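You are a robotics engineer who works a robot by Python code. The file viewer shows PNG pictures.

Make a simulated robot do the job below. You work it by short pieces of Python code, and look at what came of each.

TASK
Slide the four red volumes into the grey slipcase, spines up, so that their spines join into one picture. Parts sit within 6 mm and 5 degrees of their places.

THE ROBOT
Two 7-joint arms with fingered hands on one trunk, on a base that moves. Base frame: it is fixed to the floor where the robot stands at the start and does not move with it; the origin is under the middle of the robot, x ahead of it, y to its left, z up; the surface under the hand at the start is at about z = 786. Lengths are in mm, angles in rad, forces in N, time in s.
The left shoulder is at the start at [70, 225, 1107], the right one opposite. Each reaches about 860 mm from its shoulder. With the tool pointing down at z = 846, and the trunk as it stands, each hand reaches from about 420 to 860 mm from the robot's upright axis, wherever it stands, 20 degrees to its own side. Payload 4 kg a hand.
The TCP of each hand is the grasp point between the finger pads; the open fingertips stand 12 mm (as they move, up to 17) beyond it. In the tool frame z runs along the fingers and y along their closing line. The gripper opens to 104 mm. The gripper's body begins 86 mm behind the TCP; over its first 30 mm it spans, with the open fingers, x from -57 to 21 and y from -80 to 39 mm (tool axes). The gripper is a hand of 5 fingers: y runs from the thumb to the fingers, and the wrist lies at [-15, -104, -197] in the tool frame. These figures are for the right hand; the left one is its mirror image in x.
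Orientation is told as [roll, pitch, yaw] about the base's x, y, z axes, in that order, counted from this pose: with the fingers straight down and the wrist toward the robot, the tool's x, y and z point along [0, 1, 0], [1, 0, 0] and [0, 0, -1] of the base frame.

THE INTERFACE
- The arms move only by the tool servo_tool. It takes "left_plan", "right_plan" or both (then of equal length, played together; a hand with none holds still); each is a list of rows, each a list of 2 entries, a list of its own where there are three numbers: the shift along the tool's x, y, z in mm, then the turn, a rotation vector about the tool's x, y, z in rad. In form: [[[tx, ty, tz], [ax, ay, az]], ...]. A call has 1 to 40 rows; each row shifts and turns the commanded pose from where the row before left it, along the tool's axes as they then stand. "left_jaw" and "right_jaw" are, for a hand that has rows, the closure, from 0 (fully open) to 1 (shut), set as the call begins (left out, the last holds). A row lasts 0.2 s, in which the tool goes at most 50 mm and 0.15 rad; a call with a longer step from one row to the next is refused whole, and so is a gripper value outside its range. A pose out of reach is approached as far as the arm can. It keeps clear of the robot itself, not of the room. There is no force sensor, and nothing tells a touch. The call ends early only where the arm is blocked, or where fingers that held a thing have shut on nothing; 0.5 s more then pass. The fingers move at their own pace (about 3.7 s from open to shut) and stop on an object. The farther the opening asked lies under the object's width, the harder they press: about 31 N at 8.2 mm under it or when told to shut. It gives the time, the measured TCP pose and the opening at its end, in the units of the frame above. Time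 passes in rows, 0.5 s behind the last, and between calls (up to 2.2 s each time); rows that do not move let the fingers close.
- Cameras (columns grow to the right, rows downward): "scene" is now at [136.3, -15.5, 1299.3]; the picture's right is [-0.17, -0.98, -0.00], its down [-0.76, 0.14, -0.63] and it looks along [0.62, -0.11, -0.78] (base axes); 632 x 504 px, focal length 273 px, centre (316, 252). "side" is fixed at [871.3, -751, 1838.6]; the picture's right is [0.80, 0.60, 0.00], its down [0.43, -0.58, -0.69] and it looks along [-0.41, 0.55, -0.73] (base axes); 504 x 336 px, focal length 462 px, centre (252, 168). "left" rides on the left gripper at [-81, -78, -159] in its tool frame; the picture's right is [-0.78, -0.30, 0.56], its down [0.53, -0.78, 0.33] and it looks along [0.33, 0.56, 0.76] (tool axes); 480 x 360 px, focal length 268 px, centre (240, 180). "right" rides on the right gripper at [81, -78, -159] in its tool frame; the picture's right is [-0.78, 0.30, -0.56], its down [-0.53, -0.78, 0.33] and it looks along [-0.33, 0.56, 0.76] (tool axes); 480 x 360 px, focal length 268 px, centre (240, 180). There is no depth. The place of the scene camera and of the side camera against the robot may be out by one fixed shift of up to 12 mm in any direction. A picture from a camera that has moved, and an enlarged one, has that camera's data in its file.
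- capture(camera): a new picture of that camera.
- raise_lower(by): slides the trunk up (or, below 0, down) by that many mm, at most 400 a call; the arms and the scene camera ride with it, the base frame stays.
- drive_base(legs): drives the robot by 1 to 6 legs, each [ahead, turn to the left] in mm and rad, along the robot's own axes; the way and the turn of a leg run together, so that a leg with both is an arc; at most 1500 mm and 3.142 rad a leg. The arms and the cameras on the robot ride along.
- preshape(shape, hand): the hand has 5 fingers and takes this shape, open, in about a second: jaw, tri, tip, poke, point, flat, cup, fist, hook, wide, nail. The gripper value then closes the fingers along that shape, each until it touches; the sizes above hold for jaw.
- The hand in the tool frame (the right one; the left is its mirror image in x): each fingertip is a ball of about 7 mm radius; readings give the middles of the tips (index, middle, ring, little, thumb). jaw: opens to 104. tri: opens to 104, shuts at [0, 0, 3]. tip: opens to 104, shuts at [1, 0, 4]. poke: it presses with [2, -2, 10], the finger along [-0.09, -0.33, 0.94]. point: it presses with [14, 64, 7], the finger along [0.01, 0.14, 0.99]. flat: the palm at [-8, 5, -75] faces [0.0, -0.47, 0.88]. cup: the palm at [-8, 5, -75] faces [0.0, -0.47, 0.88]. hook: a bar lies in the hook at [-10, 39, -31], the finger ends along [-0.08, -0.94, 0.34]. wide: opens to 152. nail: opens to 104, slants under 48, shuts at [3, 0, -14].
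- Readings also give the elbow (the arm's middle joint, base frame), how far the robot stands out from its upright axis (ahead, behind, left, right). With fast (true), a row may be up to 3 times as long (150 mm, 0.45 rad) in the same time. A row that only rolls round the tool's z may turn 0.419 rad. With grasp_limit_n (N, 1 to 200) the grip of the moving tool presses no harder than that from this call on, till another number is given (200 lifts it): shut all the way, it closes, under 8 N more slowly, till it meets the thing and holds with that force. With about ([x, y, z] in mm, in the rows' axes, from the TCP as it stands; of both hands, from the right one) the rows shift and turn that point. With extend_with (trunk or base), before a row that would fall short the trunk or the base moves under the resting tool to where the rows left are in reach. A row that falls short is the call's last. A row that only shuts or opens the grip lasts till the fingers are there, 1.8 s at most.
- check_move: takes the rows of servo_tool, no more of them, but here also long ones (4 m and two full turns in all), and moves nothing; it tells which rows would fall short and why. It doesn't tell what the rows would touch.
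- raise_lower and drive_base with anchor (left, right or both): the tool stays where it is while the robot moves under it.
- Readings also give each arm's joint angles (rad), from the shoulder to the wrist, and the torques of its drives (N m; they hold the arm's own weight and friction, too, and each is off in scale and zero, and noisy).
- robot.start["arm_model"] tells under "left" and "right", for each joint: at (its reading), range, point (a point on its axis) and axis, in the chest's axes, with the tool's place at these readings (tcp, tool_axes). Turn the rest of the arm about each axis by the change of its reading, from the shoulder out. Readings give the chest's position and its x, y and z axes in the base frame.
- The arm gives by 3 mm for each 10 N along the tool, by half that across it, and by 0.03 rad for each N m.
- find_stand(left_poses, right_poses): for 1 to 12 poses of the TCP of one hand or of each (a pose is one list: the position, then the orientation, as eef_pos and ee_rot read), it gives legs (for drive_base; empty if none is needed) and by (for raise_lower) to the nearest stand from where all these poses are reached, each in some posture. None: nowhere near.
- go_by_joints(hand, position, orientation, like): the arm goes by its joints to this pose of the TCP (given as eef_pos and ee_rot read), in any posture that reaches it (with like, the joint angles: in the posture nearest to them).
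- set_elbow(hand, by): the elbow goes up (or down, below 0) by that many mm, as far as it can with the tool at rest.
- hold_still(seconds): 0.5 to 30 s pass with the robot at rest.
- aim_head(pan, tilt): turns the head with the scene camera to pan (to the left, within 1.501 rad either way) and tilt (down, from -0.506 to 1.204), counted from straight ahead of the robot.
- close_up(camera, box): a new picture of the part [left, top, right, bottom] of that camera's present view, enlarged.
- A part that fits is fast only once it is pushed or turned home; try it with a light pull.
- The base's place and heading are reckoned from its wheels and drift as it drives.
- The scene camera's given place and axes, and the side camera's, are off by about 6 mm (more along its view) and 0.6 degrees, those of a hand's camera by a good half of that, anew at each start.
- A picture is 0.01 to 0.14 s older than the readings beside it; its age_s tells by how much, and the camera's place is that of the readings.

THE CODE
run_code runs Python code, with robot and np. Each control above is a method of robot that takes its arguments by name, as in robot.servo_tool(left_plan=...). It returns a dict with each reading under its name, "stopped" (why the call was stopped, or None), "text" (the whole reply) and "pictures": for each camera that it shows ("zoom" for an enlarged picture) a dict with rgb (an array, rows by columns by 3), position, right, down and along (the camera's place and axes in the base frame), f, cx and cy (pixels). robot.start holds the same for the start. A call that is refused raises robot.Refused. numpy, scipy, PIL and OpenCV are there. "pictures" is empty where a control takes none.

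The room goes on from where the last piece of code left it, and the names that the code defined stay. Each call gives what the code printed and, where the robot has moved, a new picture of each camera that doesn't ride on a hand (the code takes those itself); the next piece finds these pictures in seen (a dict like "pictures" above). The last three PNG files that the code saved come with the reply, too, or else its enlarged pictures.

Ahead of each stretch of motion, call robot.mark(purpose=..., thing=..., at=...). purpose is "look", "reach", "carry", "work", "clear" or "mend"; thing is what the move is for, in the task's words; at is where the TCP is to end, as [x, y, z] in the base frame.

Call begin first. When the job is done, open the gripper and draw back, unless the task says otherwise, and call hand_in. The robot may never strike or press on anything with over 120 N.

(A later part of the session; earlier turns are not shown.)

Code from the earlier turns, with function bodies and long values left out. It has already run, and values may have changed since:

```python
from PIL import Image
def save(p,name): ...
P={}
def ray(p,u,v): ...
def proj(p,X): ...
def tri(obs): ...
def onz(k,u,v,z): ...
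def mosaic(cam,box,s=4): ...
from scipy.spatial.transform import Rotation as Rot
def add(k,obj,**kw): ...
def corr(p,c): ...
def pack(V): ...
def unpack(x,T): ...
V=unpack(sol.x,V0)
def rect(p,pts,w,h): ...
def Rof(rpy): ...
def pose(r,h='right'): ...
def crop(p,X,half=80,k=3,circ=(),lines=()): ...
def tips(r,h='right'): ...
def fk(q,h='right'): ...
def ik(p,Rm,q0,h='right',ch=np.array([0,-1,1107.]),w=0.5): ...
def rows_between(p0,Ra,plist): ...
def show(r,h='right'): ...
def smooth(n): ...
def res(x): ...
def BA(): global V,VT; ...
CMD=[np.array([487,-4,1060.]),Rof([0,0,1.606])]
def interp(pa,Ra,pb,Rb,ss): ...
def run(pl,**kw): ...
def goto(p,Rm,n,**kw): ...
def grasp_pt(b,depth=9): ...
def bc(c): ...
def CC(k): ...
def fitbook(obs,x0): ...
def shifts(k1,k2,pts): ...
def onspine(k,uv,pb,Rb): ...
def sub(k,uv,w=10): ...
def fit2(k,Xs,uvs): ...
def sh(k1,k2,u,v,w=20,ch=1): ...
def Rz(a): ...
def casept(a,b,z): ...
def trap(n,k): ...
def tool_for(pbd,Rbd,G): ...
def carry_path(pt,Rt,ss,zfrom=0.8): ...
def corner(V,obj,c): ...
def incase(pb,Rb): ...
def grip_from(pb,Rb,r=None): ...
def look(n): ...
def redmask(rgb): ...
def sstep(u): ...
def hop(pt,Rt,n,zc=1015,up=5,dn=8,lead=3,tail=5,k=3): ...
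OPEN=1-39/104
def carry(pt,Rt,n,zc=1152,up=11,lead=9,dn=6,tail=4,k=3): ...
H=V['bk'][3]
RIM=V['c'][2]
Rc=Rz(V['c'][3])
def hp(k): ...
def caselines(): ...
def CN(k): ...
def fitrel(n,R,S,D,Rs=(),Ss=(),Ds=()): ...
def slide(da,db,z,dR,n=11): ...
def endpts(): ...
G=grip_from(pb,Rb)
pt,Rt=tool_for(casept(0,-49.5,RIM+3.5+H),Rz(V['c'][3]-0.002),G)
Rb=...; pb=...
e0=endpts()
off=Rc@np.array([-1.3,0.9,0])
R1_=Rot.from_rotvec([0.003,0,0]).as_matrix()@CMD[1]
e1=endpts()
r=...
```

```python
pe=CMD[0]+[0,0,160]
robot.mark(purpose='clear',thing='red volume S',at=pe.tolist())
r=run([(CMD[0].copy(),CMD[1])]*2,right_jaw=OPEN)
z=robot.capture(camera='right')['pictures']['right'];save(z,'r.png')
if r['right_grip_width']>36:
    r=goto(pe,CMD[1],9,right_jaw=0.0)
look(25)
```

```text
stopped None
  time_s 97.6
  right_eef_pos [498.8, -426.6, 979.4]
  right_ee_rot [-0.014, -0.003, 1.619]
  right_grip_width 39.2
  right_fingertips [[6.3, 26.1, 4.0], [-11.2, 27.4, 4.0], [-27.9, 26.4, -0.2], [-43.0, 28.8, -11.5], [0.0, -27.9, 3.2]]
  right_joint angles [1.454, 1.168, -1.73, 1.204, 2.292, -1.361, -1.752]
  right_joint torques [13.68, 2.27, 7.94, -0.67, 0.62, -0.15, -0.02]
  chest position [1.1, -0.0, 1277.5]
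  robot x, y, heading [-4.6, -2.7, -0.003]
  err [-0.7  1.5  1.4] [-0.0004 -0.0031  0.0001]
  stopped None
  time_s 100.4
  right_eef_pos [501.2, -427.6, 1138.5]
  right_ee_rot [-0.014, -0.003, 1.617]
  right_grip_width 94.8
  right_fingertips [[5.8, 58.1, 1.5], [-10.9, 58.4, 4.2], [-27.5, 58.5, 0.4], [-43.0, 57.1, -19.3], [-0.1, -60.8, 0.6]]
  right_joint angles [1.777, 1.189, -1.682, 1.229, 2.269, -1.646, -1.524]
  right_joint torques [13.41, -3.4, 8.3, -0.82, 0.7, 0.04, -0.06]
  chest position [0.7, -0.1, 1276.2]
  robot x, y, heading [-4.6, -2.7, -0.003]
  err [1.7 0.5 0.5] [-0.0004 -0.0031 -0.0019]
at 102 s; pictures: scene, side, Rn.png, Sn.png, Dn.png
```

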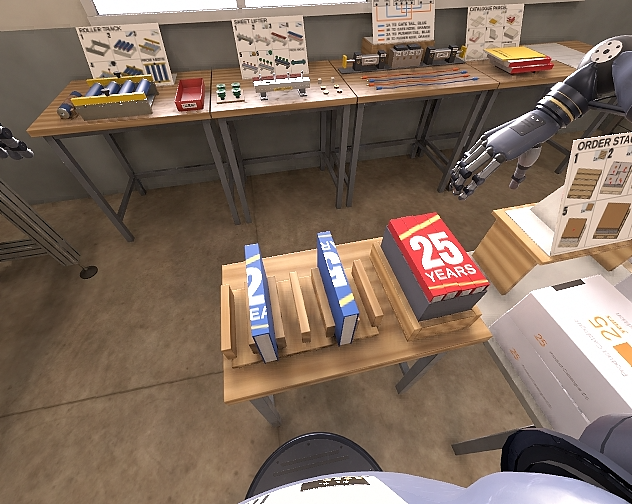

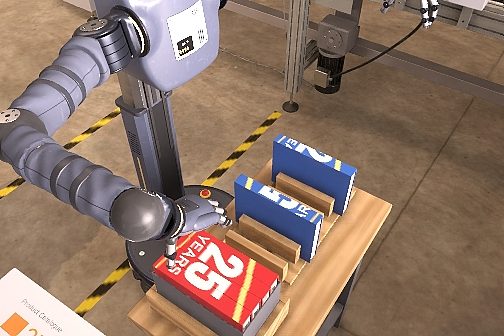

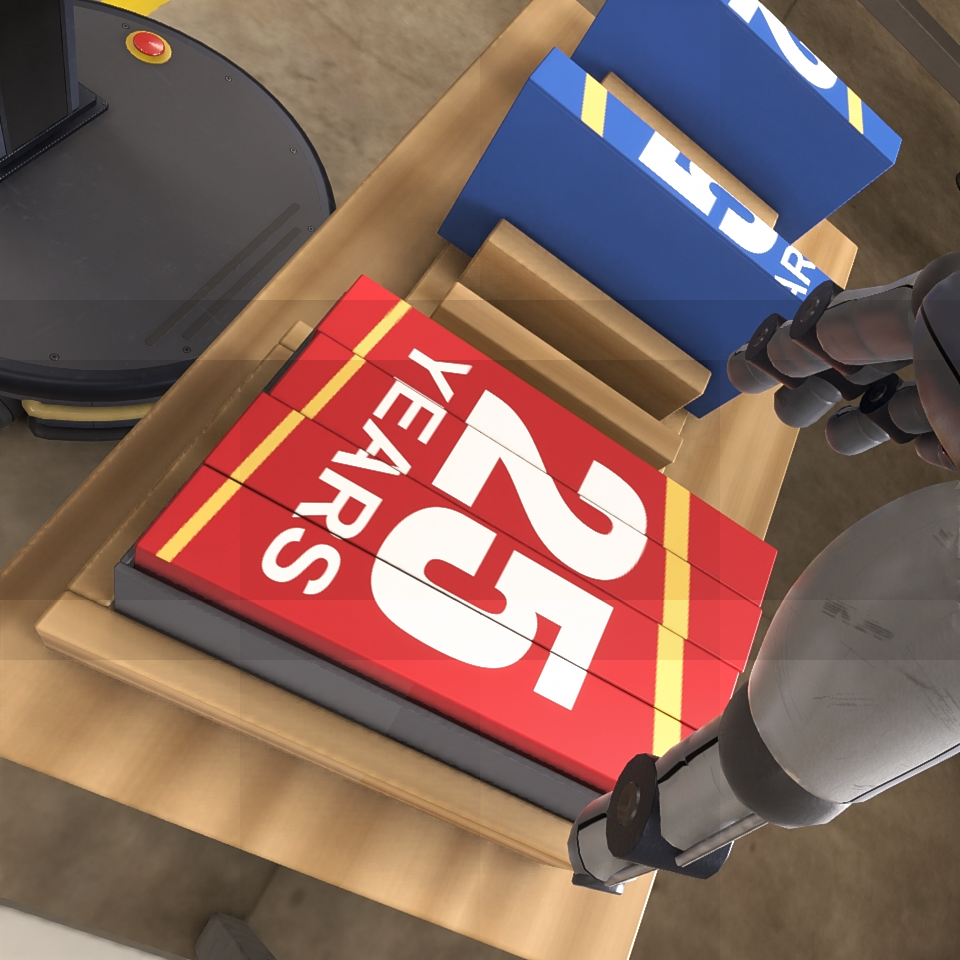

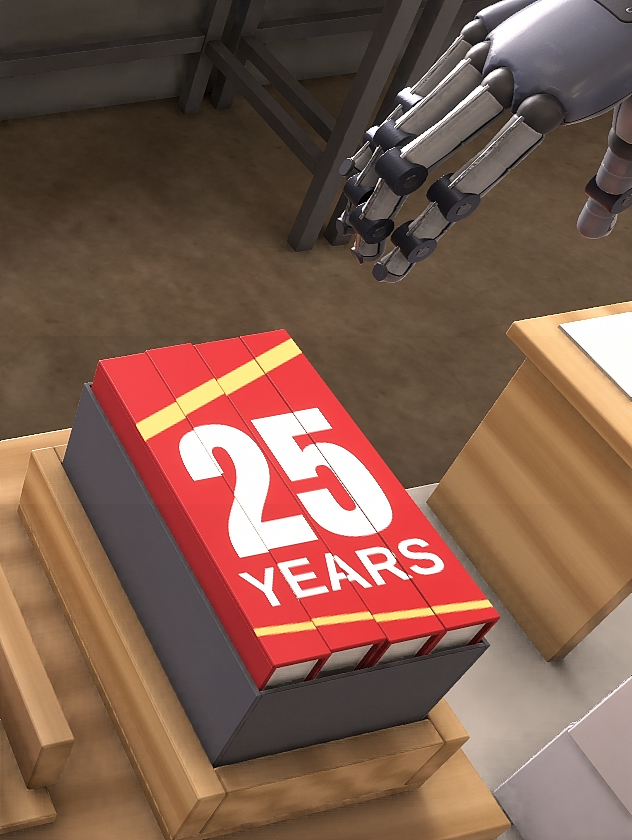

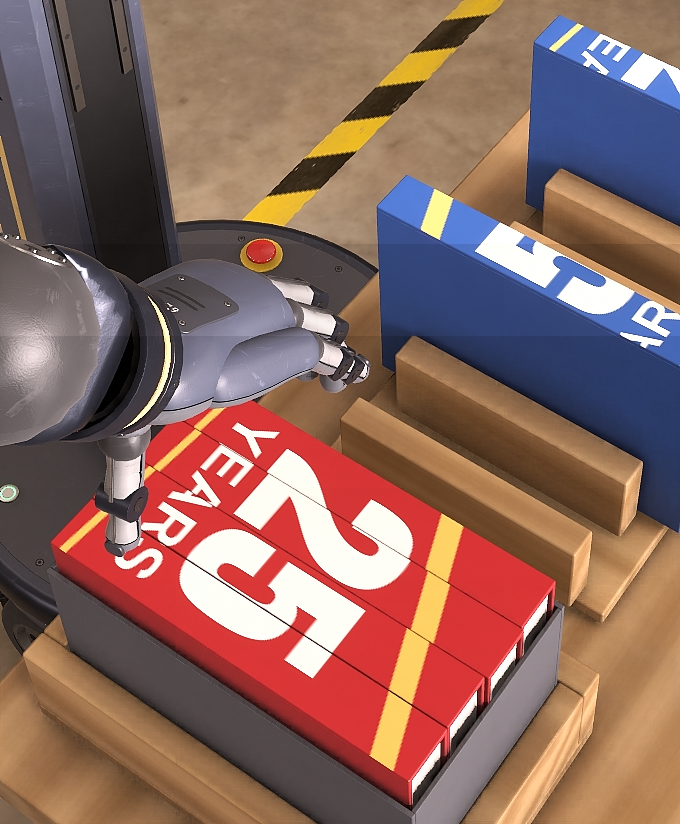

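```python
for k in ['R25','S25','D25']:P[k+'c']=CC(k)
o=casept(0,0,0)
for nm,ob in [('Y FL',[('R25c',777,552),('S25c',100,360),('D25c',555,583)]),('Y NL',[('R25c',362,274),('S25c',273,669)]),('EA FL',[('R25c',762,610),('S25c',146,351),('D25c',523,631)]),('EA FR',[('R25c',743,672),('S25c',191,343),('D25c',489,677)]),('AR NL',[('R25c',263,392),('S25c',389,643)]),('AR NR',[('R25c',204,463),('S25c',445,630)]),('S NR',[('R25c',135,547),('S25c',500,617),('D25c',51,542)]),('S FR',[('S25c',284,329),('D25c',409,779)])]:
    X,e=tri(ob);print(nm,(Rc.T@(X-o)).round(1),e)
print('blue',proj(P['D25c'],corner(V,'b5','NL')),proj(P['D25c'],corner(V,'b2','NL')),sh('D6','D25',565,35,14))
```

```text
Y FL [119.6  68.6 965.1] [0.8, 0.5, 0.6]
Y NL [-120.3   70.2  963.2] [0.2, 0.2]
EA FL [120.9  35.1 965.2] [0.5, 0.3, 0.4]
EA FR [120.7   2.4 965.6] [1.0, 0.3, 0.8]
AR NL [-120.4    1.8  964.2] [0.1, 0.1]
AR NR [-120.2  -32.2  964.7] [0.0, 0.0]
S NR [-120.   -66.3  965.3] [0.8, 0.3, 0.7]
S FR [118.5 -65.  966.3] [0.2, 0.2]
blue [407.424  173.9396] [560.0718  14.9322] [-10.7787   9.5313]
at 102 s; pictures: none, as the robot has not moved
```

Request:
hand_in()

```text
Handed in.
```

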